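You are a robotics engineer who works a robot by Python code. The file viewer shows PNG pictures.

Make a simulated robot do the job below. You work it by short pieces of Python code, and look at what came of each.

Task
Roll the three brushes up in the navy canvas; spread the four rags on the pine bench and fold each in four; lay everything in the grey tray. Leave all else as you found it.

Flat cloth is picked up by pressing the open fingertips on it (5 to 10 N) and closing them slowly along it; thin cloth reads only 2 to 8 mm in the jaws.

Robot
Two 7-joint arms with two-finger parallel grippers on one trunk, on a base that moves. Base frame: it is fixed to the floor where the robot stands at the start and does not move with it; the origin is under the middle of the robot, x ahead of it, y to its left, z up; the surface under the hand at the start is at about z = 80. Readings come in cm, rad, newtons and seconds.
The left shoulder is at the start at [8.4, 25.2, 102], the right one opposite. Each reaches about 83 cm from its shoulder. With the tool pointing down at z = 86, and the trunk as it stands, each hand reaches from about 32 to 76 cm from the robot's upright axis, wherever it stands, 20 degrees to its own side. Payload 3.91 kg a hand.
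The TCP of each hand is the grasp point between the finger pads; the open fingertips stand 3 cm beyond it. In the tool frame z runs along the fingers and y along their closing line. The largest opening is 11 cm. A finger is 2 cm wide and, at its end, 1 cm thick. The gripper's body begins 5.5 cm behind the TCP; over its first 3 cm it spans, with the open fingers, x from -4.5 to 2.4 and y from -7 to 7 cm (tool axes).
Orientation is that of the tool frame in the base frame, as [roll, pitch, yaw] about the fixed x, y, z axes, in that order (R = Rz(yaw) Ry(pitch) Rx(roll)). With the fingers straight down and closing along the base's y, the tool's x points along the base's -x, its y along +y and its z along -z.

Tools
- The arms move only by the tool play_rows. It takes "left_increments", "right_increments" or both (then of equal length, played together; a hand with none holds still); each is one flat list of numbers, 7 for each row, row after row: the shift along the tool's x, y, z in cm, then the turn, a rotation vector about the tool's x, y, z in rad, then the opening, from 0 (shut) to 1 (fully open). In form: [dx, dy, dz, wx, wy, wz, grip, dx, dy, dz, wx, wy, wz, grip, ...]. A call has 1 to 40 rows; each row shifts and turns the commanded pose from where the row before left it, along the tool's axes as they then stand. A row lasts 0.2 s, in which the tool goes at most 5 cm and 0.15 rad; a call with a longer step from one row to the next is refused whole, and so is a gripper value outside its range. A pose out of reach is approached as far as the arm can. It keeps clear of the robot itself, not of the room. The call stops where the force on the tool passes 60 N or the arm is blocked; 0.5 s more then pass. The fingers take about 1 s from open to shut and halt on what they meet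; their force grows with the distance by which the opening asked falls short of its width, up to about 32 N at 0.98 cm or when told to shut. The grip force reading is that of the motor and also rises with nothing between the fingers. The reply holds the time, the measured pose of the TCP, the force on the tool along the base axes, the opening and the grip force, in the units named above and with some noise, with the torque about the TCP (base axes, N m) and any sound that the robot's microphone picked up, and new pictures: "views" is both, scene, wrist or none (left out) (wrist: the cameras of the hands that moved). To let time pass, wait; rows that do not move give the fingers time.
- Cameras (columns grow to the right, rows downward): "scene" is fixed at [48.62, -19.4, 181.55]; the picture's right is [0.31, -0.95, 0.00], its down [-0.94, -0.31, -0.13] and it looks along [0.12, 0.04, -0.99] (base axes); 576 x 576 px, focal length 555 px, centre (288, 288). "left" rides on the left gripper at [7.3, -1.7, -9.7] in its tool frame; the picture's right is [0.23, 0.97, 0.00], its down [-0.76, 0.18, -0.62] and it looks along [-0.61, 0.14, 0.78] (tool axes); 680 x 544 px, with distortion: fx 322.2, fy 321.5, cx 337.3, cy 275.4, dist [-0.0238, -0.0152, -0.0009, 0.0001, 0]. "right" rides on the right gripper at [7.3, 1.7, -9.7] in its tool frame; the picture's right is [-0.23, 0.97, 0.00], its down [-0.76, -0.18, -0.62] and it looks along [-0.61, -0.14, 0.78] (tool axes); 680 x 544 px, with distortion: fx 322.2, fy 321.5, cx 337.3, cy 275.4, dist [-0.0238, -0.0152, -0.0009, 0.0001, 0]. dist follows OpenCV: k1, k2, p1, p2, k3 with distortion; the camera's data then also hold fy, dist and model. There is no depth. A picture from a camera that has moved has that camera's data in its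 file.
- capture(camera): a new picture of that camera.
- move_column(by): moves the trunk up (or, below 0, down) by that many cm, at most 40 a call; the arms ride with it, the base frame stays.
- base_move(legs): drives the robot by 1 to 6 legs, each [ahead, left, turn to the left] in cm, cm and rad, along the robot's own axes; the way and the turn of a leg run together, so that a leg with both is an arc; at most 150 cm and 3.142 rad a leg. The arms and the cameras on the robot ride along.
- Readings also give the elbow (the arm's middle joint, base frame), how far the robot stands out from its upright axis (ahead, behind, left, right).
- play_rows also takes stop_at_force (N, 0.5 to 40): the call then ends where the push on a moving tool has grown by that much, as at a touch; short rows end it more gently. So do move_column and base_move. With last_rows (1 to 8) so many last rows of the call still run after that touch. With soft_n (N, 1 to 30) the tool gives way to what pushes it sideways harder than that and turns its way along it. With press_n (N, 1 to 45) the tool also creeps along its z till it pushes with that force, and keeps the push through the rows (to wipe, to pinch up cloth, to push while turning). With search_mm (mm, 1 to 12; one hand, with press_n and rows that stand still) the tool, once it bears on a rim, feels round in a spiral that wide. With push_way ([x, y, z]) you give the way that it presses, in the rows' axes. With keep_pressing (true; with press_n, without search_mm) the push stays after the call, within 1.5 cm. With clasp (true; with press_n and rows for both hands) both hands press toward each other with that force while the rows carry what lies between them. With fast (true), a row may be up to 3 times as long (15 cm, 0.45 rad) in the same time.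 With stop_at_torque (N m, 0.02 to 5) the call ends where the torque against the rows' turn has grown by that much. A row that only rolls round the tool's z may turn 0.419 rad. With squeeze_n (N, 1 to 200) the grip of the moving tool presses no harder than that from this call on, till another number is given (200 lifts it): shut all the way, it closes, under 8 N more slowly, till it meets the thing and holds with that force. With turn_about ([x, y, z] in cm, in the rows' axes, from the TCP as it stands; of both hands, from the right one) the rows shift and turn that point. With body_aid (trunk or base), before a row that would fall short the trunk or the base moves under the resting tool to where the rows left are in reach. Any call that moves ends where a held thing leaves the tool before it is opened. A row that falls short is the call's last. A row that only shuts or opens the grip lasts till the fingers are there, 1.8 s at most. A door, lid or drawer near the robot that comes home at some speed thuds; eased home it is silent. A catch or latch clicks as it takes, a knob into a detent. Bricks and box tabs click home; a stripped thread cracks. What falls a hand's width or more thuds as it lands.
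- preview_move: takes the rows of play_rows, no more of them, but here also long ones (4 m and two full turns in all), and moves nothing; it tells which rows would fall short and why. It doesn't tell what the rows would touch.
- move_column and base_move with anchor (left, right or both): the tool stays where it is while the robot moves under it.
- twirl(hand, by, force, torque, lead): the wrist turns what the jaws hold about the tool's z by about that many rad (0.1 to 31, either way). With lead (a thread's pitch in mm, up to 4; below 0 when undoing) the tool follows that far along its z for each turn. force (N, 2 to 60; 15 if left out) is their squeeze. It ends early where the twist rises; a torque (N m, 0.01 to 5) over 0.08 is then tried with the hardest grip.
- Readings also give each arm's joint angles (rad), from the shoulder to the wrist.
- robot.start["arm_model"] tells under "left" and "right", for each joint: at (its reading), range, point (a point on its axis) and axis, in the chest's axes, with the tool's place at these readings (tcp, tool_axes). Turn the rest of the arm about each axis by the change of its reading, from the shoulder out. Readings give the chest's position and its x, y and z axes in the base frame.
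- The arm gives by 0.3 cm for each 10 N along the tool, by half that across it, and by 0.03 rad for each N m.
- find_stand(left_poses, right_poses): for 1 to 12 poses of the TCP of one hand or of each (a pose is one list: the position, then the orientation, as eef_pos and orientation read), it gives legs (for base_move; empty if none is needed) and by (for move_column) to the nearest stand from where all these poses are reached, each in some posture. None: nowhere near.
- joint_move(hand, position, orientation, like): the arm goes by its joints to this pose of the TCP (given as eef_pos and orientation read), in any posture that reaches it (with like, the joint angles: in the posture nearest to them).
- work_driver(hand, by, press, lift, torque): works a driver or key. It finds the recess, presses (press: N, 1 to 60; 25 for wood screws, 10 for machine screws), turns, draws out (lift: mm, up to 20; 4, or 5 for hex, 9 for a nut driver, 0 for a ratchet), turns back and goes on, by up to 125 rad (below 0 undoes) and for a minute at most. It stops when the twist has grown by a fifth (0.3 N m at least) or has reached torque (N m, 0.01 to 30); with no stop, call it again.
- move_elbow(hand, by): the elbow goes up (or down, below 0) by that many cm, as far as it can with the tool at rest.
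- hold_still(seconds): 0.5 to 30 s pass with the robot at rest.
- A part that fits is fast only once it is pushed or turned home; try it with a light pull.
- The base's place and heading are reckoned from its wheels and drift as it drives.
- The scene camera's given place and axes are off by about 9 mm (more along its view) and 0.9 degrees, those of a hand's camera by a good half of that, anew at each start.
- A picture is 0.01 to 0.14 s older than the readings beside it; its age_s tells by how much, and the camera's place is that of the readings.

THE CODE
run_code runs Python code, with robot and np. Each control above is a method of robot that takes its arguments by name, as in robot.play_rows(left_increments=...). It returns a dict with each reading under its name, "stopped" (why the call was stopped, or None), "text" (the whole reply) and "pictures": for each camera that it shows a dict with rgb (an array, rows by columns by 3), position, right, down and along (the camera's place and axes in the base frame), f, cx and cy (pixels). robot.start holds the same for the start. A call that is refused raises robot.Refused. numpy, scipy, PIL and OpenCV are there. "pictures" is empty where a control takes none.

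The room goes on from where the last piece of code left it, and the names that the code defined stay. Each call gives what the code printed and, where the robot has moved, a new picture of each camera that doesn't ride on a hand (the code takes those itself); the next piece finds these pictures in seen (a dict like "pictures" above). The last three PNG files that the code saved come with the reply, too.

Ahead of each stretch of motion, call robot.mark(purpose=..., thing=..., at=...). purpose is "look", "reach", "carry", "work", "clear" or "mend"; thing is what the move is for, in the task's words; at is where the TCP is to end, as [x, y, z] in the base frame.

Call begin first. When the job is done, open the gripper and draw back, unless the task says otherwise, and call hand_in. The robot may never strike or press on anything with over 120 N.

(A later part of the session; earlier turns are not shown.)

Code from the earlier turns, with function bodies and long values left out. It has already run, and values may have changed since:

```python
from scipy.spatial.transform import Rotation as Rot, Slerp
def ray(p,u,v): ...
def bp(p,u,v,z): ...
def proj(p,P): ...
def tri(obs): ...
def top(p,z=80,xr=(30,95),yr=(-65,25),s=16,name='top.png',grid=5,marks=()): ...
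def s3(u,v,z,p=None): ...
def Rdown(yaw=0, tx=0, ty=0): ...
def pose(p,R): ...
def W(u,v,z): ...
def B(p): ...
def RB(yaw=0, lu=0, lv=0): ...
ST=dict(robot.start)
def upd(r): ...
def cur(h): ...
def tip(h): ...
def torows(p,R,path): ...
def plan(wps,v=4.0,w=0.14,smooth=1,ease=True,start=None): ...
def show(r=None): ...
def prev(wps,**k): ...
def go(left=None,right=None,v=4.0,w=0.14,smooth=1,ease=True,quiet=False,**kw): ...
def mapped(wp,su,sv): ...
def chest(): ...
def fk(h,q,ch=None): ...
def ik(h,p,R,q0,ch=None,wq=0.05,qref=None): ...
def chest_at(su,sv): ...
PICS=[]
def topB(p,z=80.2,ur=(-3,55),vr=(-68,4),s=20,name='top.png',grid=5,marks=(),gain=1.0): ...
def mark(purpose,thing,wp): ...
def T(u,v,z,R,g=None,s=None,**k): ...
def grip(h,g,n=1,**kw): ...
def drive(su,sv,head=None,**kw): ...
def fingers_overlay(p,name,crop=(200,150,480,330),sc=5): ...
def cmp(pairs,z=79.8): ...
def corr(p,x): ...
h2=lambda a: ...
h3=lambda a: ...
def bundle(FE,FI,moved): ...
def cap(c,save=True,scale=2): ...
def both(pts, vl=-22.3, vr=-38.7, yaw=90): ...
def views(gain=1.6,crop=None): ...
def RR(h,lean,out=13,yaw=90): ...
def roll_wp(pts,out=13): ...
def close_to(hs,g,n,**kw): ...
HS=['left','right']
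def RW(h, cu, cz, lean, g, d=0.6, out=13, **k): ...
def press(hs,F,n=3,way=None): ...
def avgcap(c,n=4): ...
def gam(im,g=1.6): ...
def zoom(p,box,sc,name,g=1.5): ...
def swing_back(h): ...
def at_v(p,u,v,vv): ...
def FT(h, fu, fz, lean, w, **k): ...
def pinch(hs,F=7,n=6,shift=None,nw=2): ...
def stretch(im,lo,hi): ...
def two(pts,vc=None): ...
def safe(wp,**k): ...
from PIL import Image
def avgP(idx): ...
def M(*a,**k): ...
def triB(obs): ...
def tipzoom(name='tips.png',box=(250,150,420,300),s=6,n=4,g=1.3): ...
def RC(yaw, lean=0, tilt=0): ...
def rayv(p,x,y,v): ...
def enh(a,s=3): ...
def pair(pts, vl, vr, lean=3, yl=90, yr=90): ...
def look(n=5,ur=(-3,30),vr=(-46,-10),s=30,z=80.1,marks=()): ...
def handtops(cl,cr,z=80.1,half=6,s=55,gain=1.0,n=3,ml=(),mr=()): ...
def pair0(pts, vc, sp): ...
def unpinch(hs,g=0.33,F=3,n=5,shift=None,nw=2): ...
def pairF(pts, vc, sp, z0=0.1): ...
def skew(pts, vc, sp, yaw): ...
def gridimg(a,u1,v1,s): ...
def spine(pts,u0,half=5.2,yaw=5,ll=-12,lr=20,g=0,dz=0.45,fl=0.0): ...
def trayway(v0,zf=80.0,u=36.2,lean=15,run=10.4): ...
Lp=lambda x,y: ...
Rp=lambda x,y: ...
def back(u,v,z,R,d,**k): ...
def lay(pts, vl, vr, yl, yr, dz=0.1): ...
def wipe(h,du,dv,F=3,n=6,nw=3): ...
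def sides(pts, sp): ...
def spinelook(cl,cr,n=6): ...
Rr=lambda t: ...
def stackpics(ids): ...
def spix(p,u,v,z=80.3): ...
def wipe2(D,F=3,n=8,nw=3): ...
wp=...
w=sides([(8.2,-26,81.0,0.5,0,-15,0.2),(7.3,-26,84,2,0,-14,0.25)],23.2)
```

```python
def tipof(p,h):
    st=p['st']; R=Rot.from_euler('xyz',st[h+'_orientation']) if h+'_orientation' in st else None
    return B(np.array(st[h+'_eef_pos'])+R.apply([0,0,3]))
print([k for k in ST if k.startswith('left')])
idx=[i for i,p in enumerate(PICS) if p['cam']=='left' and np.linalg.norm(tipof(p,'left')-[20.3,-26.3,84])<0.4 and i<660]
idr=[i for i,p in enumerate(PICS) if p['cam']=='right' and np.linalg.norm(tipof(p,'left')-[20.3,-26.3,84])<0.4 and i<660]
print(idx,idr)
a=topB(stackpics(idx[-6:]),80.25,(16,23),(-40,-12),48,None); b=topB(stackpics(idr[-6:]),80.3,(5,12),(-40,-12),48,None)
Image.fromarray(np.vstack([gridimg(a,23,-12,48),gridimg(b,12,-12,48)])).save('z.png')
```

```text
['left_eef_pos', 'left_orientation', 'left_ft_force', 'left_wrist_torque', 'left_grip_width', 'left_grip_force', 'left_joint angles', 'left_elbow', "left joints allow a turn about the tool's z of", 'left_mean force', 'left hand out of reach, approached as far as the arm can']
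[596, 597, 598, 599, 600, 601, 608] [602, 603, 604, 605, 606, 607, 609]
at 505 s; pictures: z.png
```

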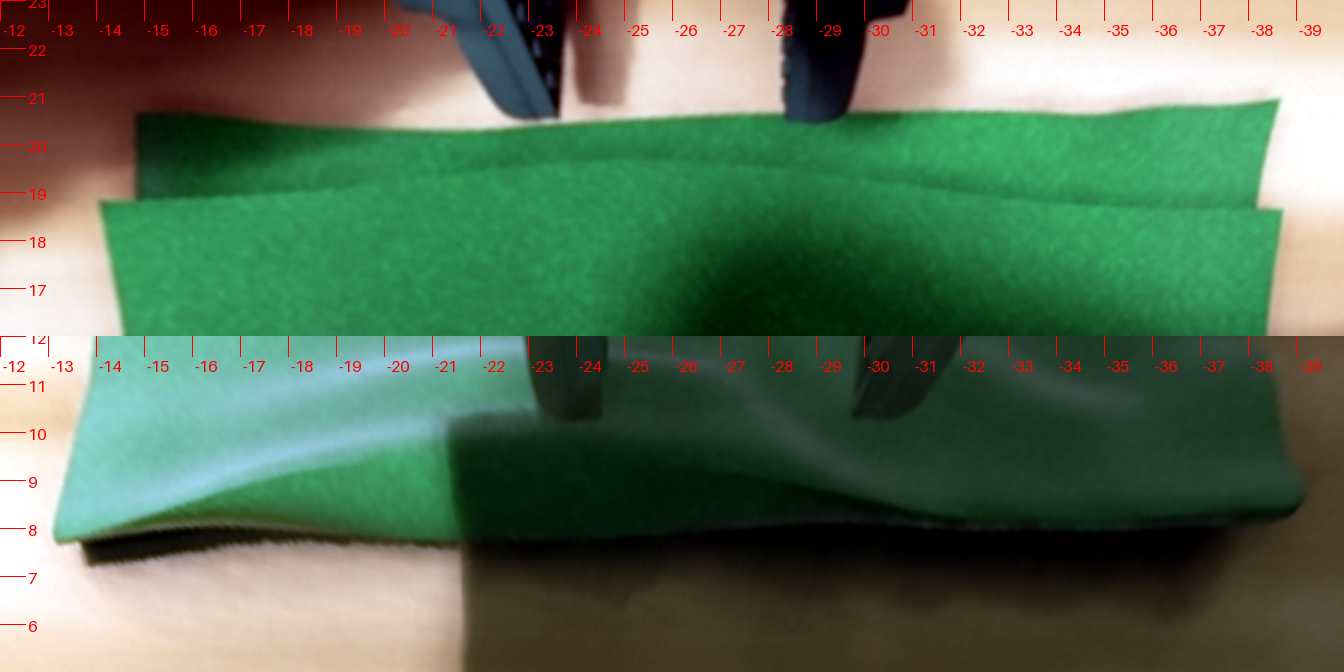

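```python
safe({'left':[T(19.5,-25.35,80.5,RC(0,-12),g=0.33,s=1.5)],'right':[T(8.1,-25.5,80.8,RC(0,20),g=0.33,s=1.5)]},quiet=True)
pinch(HS,F=8,n=7,nw=3,shift={'left':(0.0,-0.3),'right':(0.0,-0.3)})
views();
```

```text
L tip [ 19.37 -25.65  79.84] F [0.1, 0.9, 8.1] w 0.0 gf 22.2 q [ 2.2   0.18 -1.61  1.19 -1.37  1.65 -2.13] elb [  5.  -1. 102.]
R tip [  8.39 -25.66  80.4 ] F [0.3, 1.4, 9.5] w 0.69 gf 7.4 q [ 2.13  0.14 -1.55  1.95  1.19 -1.68  1.79] elb [  5. -56. 100.]
t 518.8 stopped None
  > left joints allow a turn about the tool's z of: [0.873, -5.236]
  > right joints allow a turn about the tool's z of: [1.396, -4.887]
at 519 s; pictures: scene, hands.png
```

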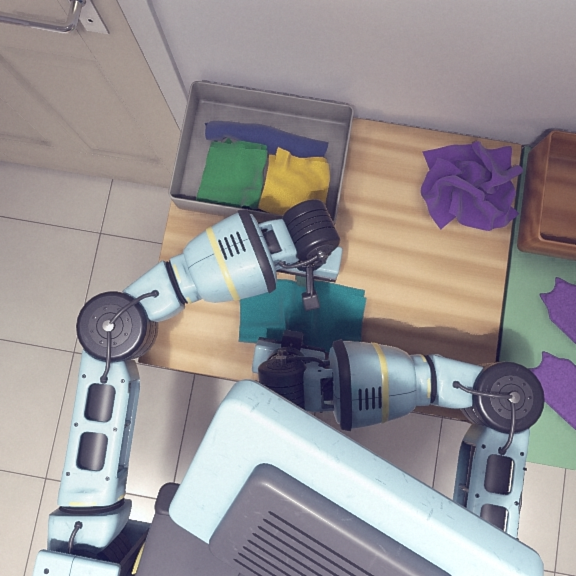

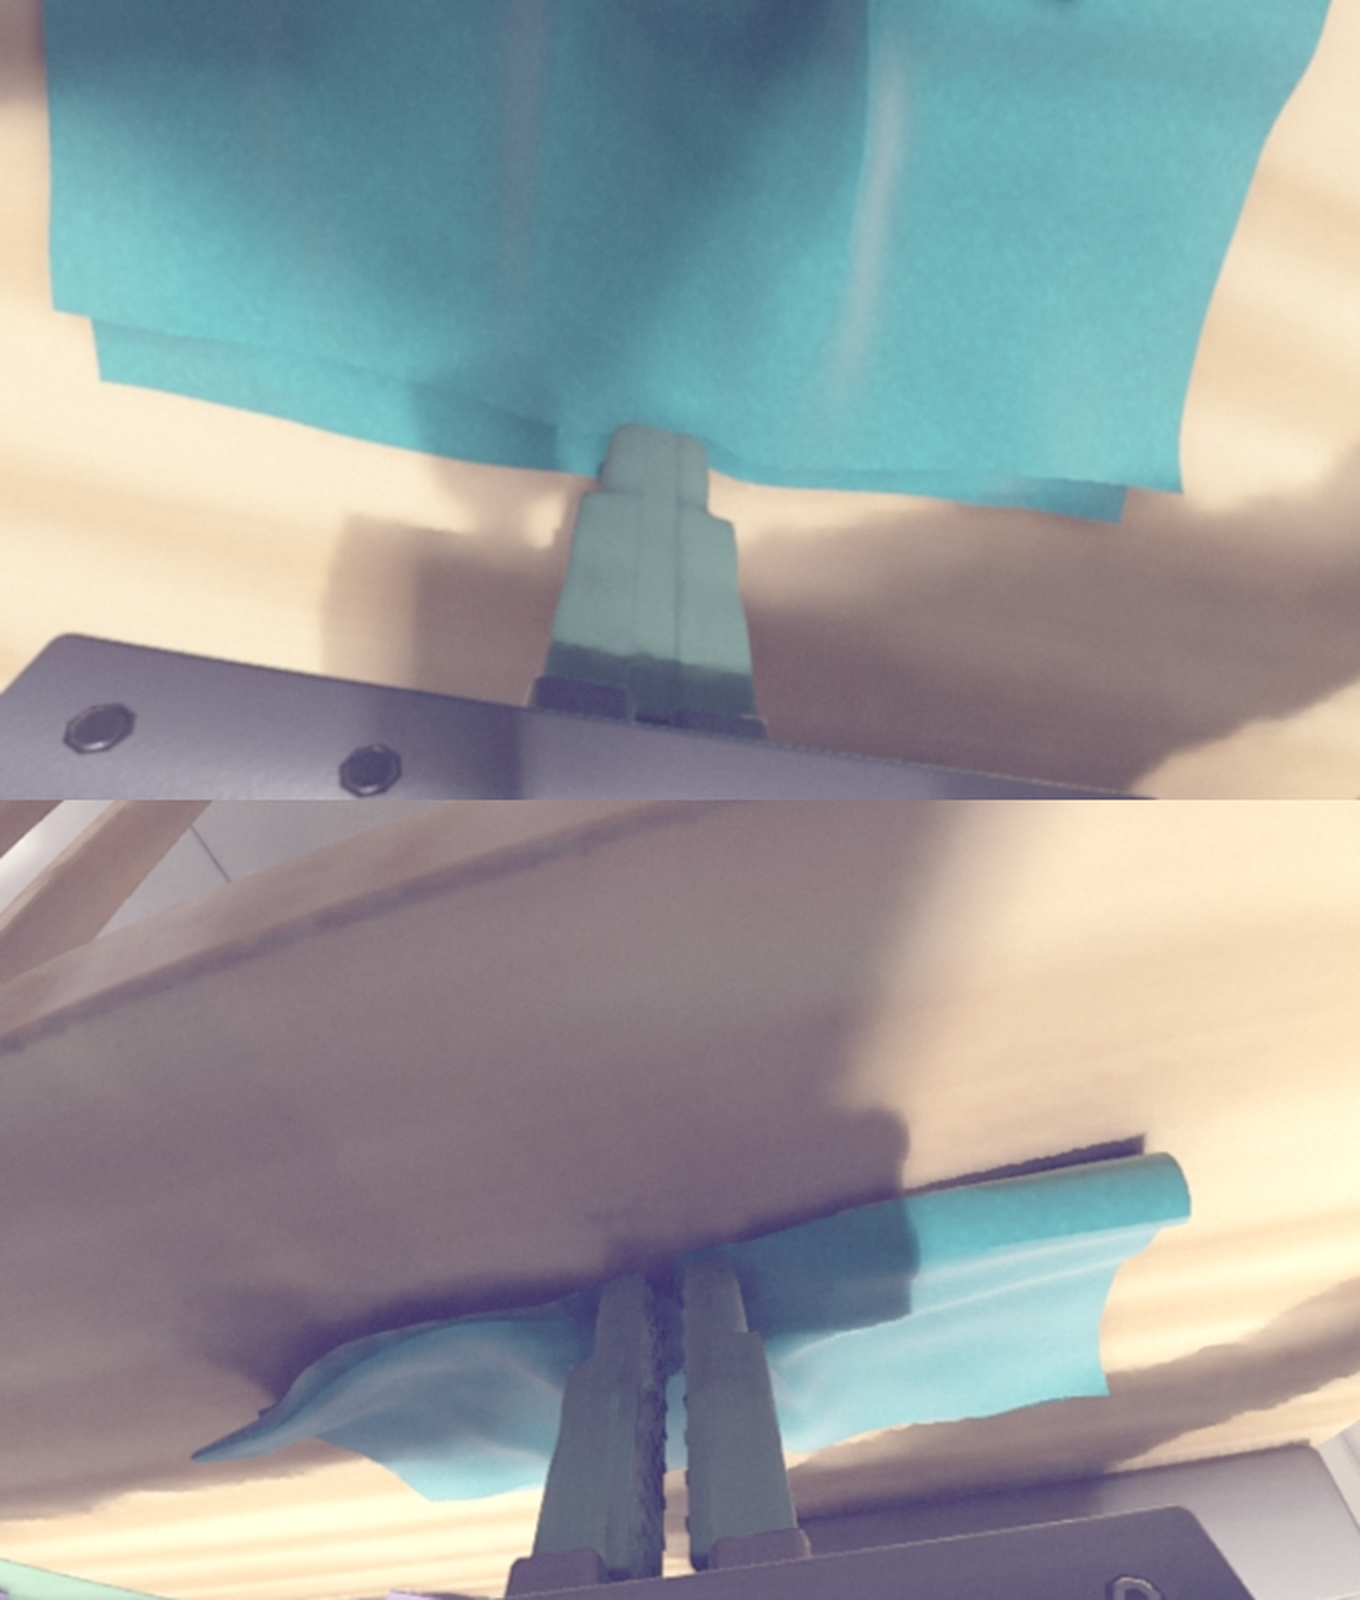

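```python
pl=avgcap('left',8)
a=topB(pl,80.2,(15,23),(-33,-18),80,None)
Image.fromarray(gridimg(a,23,-18,80)).save('z.png')
```

```text
at 519 s; pictures: z.png
```

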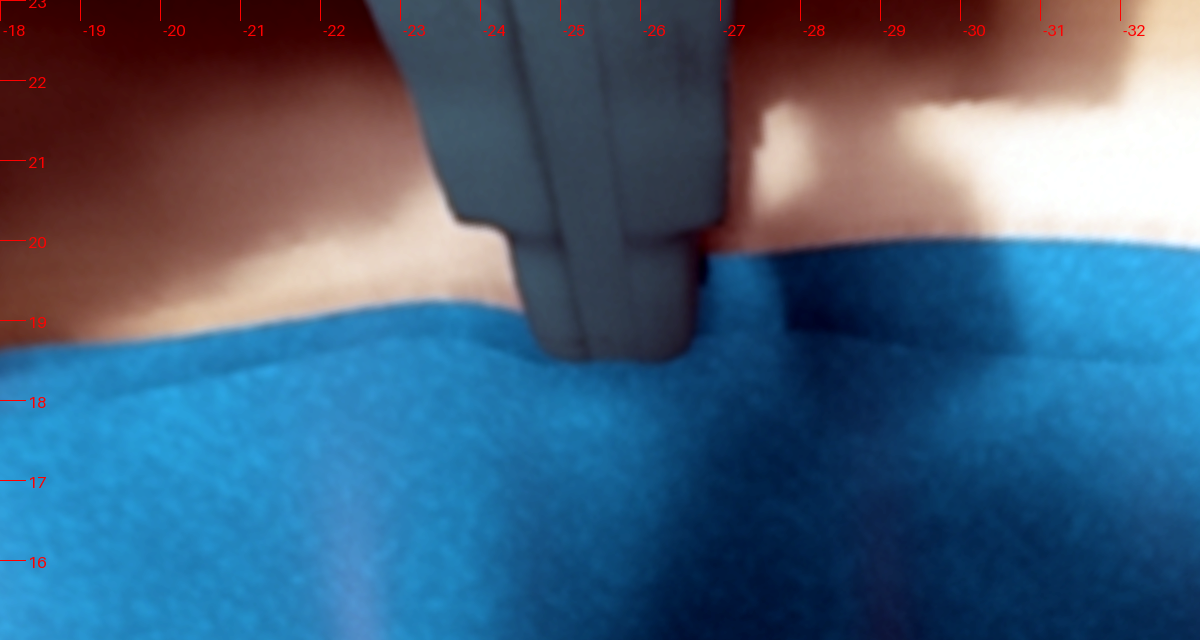

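```python
mark('mend','teal rag',T(18.55,-25.4,80.5,RC(0,-10)))
r=grip('right',0.0,n=2,squeeze_n=25)
safe({'left':[T(19.4,-25.6,81.4,RC(0,-12),g=0.05,s=1.2),T(18.7,-25.4,81.6,RC(0,-10),g=0.33,n=3),T(18.6,-25.4,80.45,RC(0,-10),g=0.33,s=1)]},quiet=True)
p0=avgcap('left',4)
pinch(['left'],F=8,n=7,nw=3,shift={'left':(-0.2,-0.2)})
p1=avgcap('left',4)
Image.fromarray(np.vstack([np.array(enh(p['rgb'][120:340,180:500],4)) for p in (p0,p1)])).save('a.png')
```

```text
L tip [ 18.29 -25.63  79.89] F [-0.3, 1.1, 7.8] w 0.21 gf 31.4 q [ 2.2   0.22 -1.61  1.3  -1.39  1.62 -2.06] elb [  5.   0. 102.]
R tip [  8.37 -25.72  80.42] F [-0.3, 0.9, 10.2] w 0.22 gf 32.4 q [ 2.13  0.14 -1.55  1.95  1.19 -1.68  1.79] elb [  5. -56. 100.]
t 525.5 stopped None
  > left joints allow a turn about the tool's z of: [0.873, -5.411]
at 525 s; pictures: scene, a.png
```

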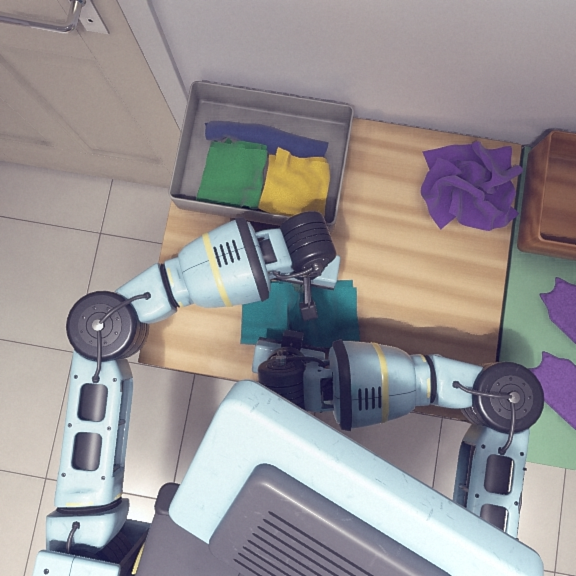

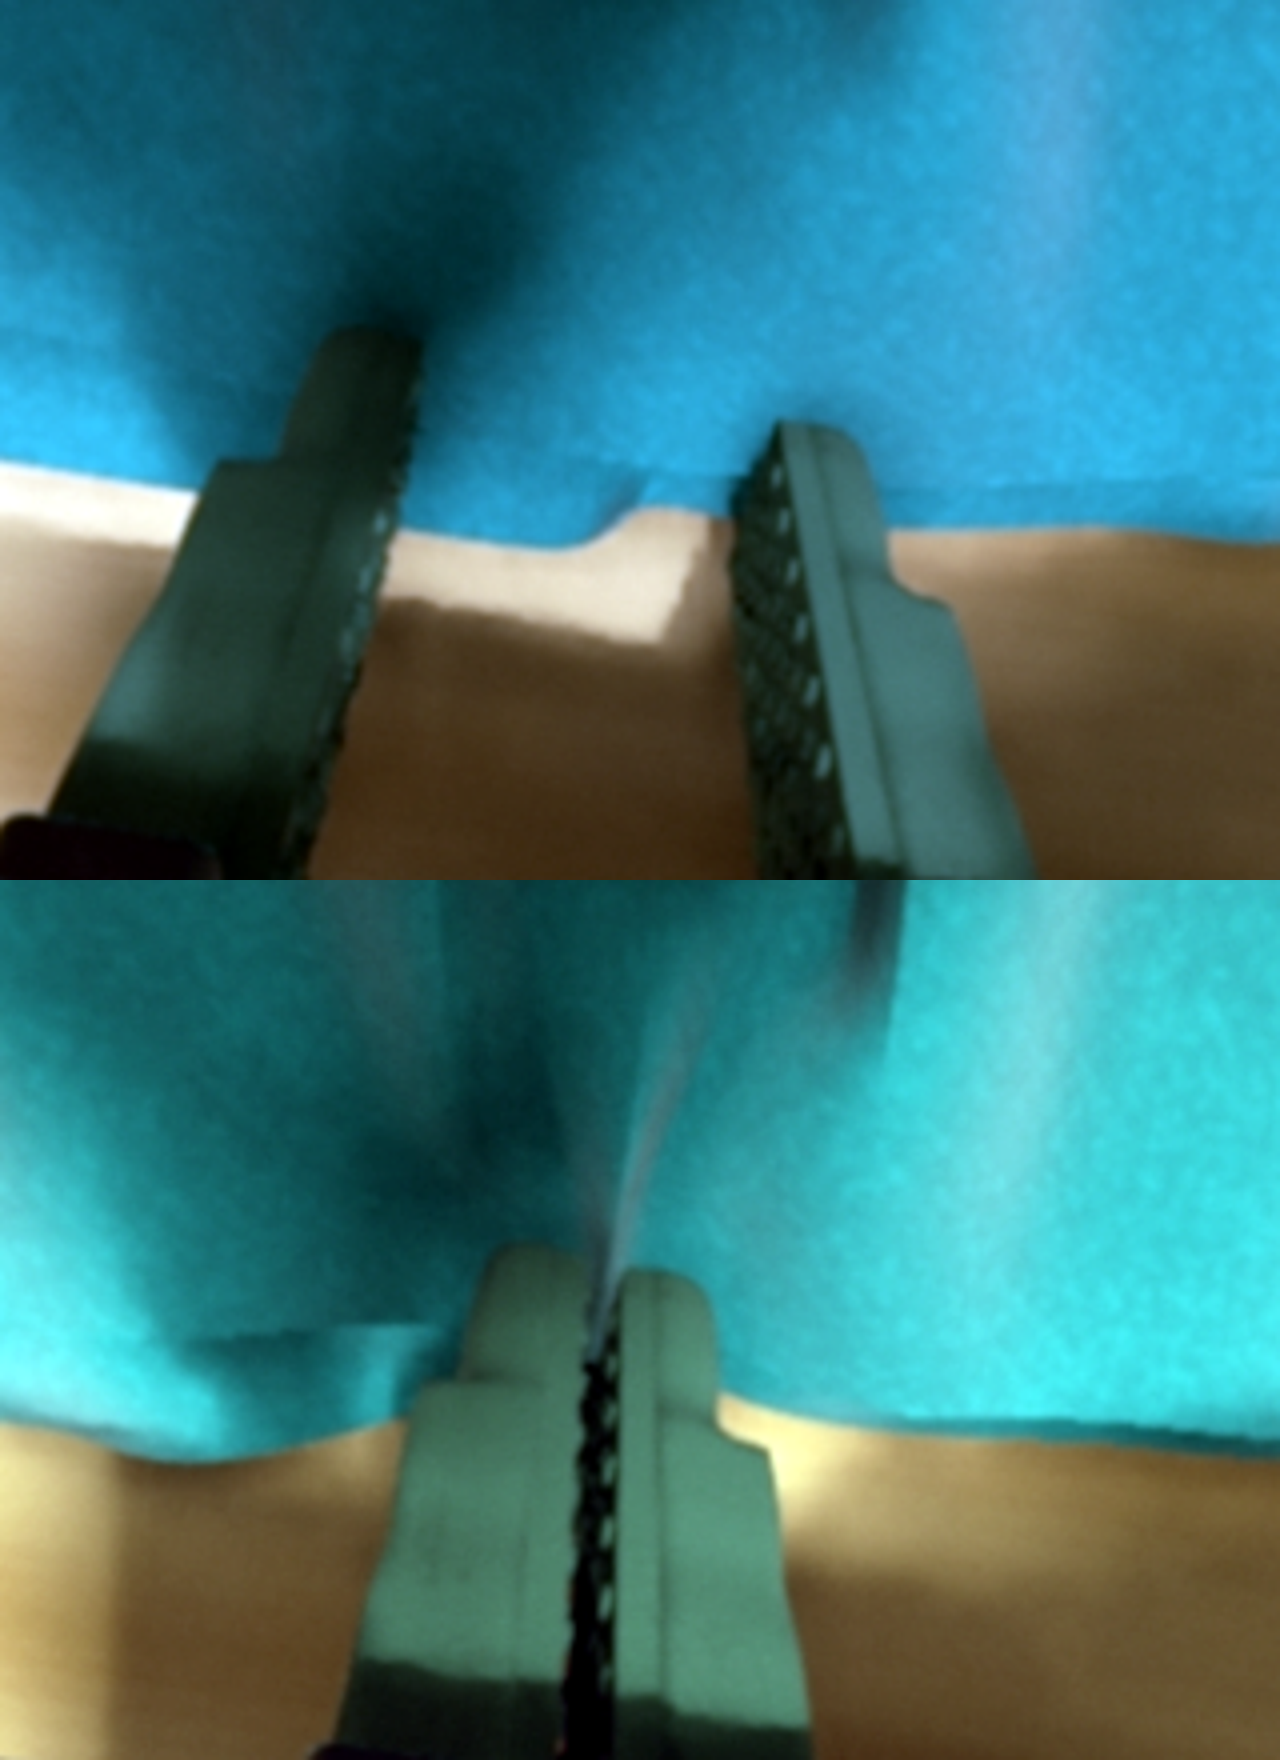

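```python
pl=avgcap('left',8)
a=topB(pl,80.2,(11,23),(-39,-12),52,None)
Image.fromarray(gridimg(a,23,-12,52)).save('z.png')
ps=look(ur=(3,25),vr=(-42,-10),s=40)
```

```text
at 525 s; pictures: z.png, top.png
```

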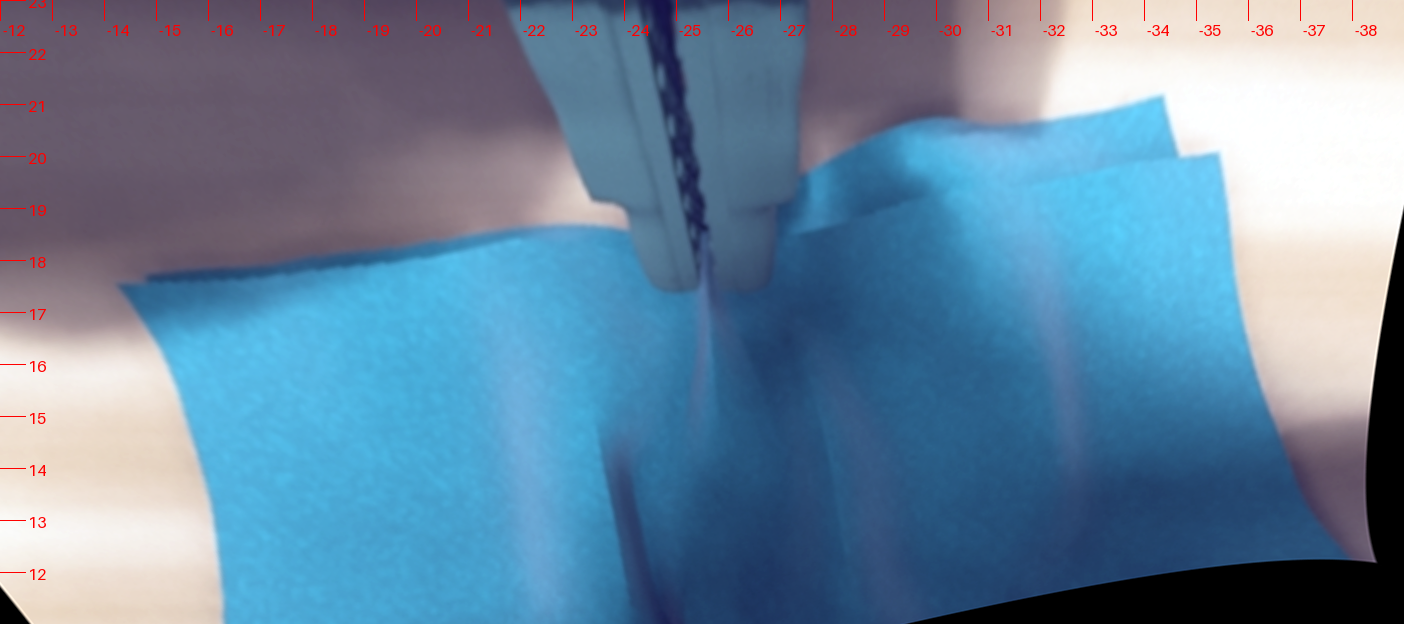

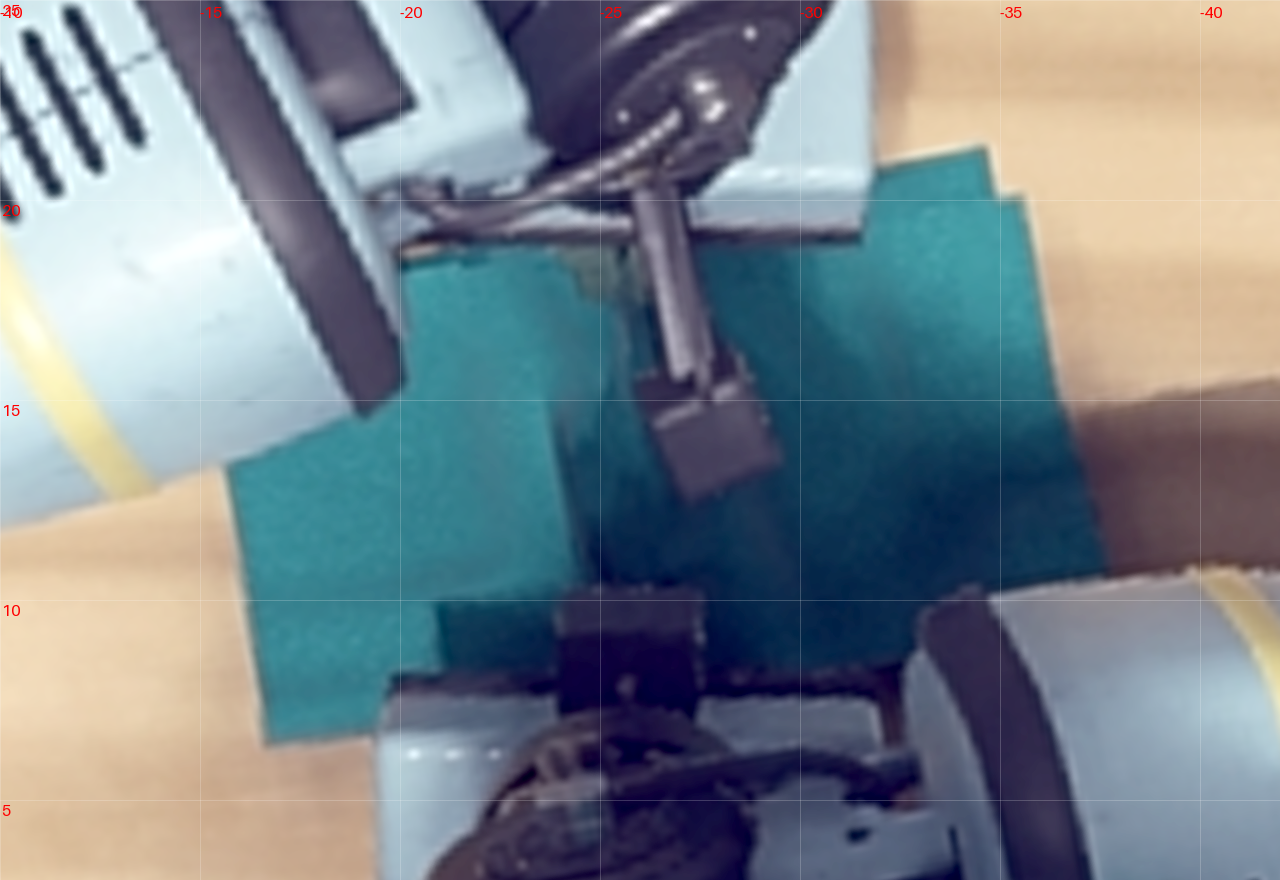

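```python
wp=spine([(-25.5,84,1.5,-3)],13.4,half=4.95,yaw=0,ll=-11)
mark('work','teal rag',T(19,-36,81.6,RC(0,-12)))
safe(wp,squeeze_n=25)
pl,pr=views(); ps=look(ur=(3,25),vr=(-42,-10),s=40)
```

```text
L tip [ 18.33 -25.45  83.63] F [-0.5, 0.2, 0.3] w 0.21 gf 31.9 q [ 2.25  0.21 -1.57  1.26 -1.34  1.71 -2.08] elb [  5.  -0. 104.]
R tip [  8.49 -25.59  84.05] F [0.1, 0.1, -0.1] w 0.22 gf 32.0 q [ 2.17  0.16 -1.47  1.96  1.25 -1.7   1.77] elb [  5. -57. 102.]
t 526.7 stopped None
  > left joints allow a turn about the tool's z of: [0.873, -5.411]
  > right joints allow a turn about the tool's z of: [1.396, -4.712]
at 527 s; pictures: scene, hands.png, top.png
```

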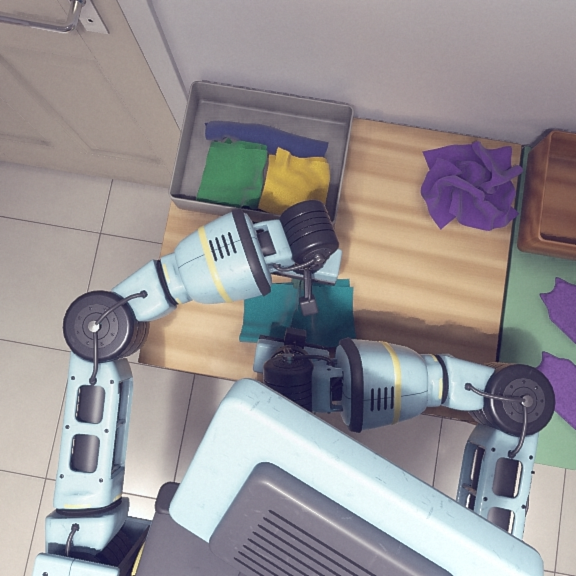

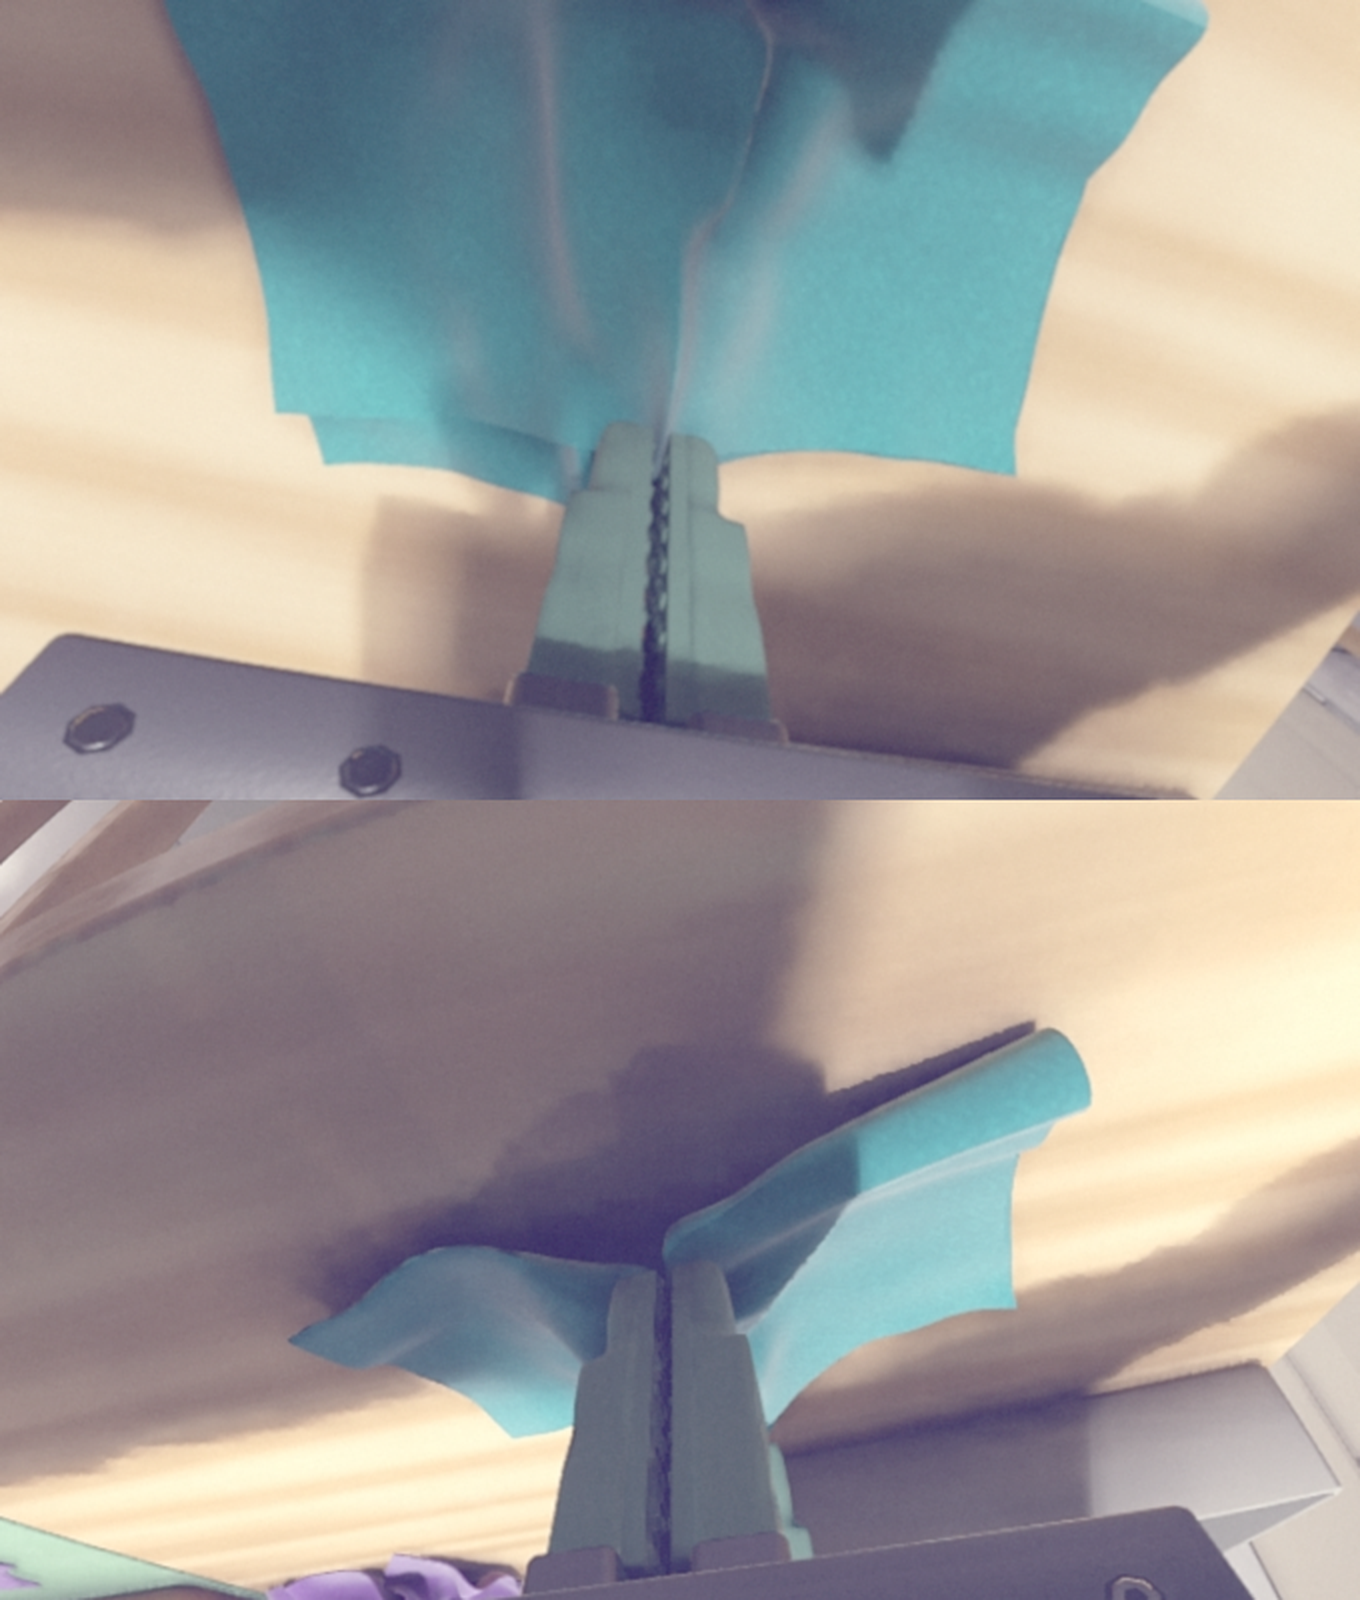

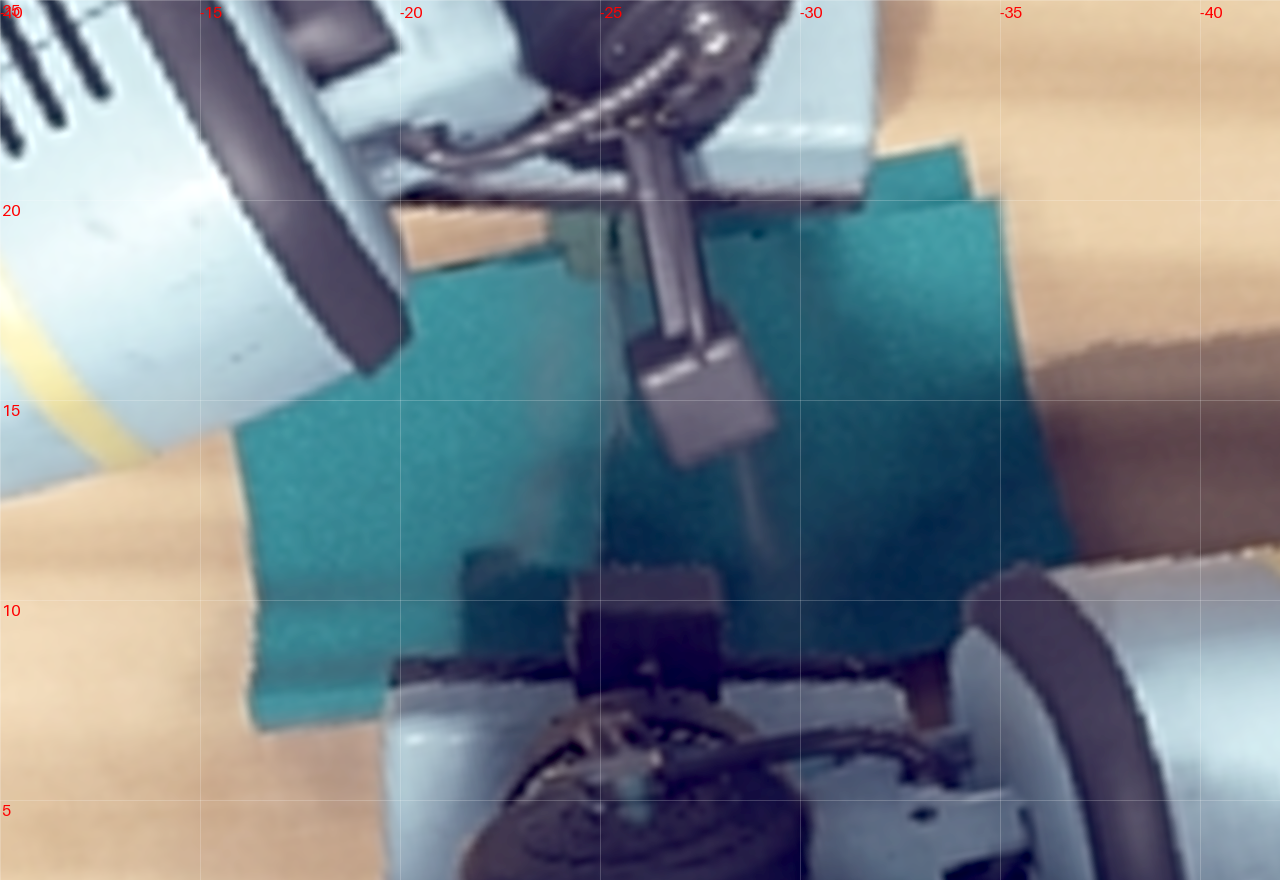

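```python
pl=avgcap('left',10); ps=avgcap('scene',10)
enh(pl['rgb'][170:290,120:420],5).save('a.png')
c=proj(ps,W(19,-27,82)); x,y=int(c[0]),int(c[1])
enh(ps['rgb'][y-35:y+35,x-55:x+55],12).save('b.png')
```

```text
at 527 s; pictures: a.png, b.png
```

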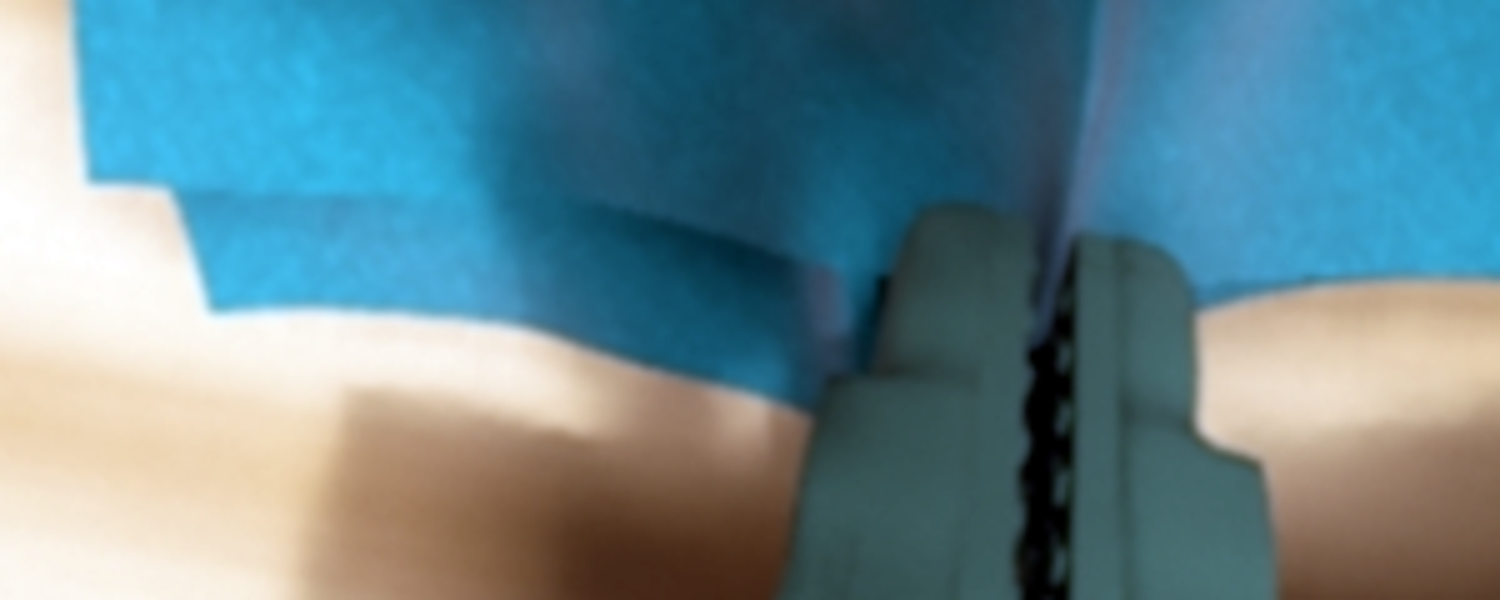

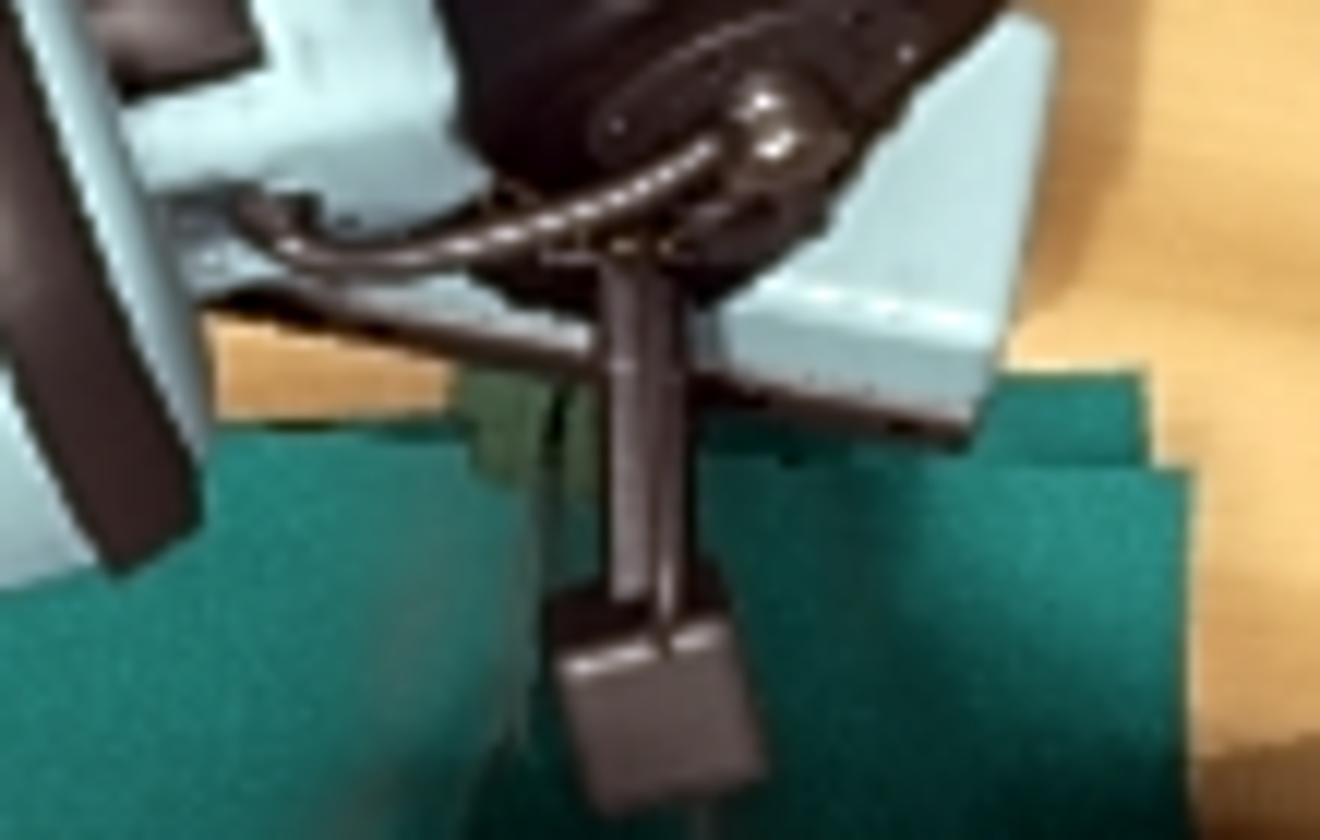

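```python
wp=spine([(-25.3,88,1.5,-7)],13.5,half=4.95,yaw=0,ll=-11)
safe(wp)
pl,pr=views(); ps=look(ur=(3,25),vr=(-42,-10),s=40)
```

```text
L tip [ 18.53 -25.36  87.98] F [-0.7, 0.2, 0.2] w 0.21 gf 32.0 q [ 2.3   0.2  -1.53  1.24 -1.3   1.77 -2.08] elb [  5.  -1. 106.]
R tip [  8.64 -25.33  88.4 ] F [0.0, 0.1, -0.2] w 0.22 gf 32.2 q [ 2.21  0.19 -1.38  1.97  1.31 -1.69  1.78] elb [  5. -58. 103.]
t 528.1 stopped None
  > left joints allow a turn about the tool's z of: [0.873, -5.411]
  > right joints allow a turn about the tool's z of: [1.222, -4.712]
at 528 s; pictures: scene, hands.png, top.png
```

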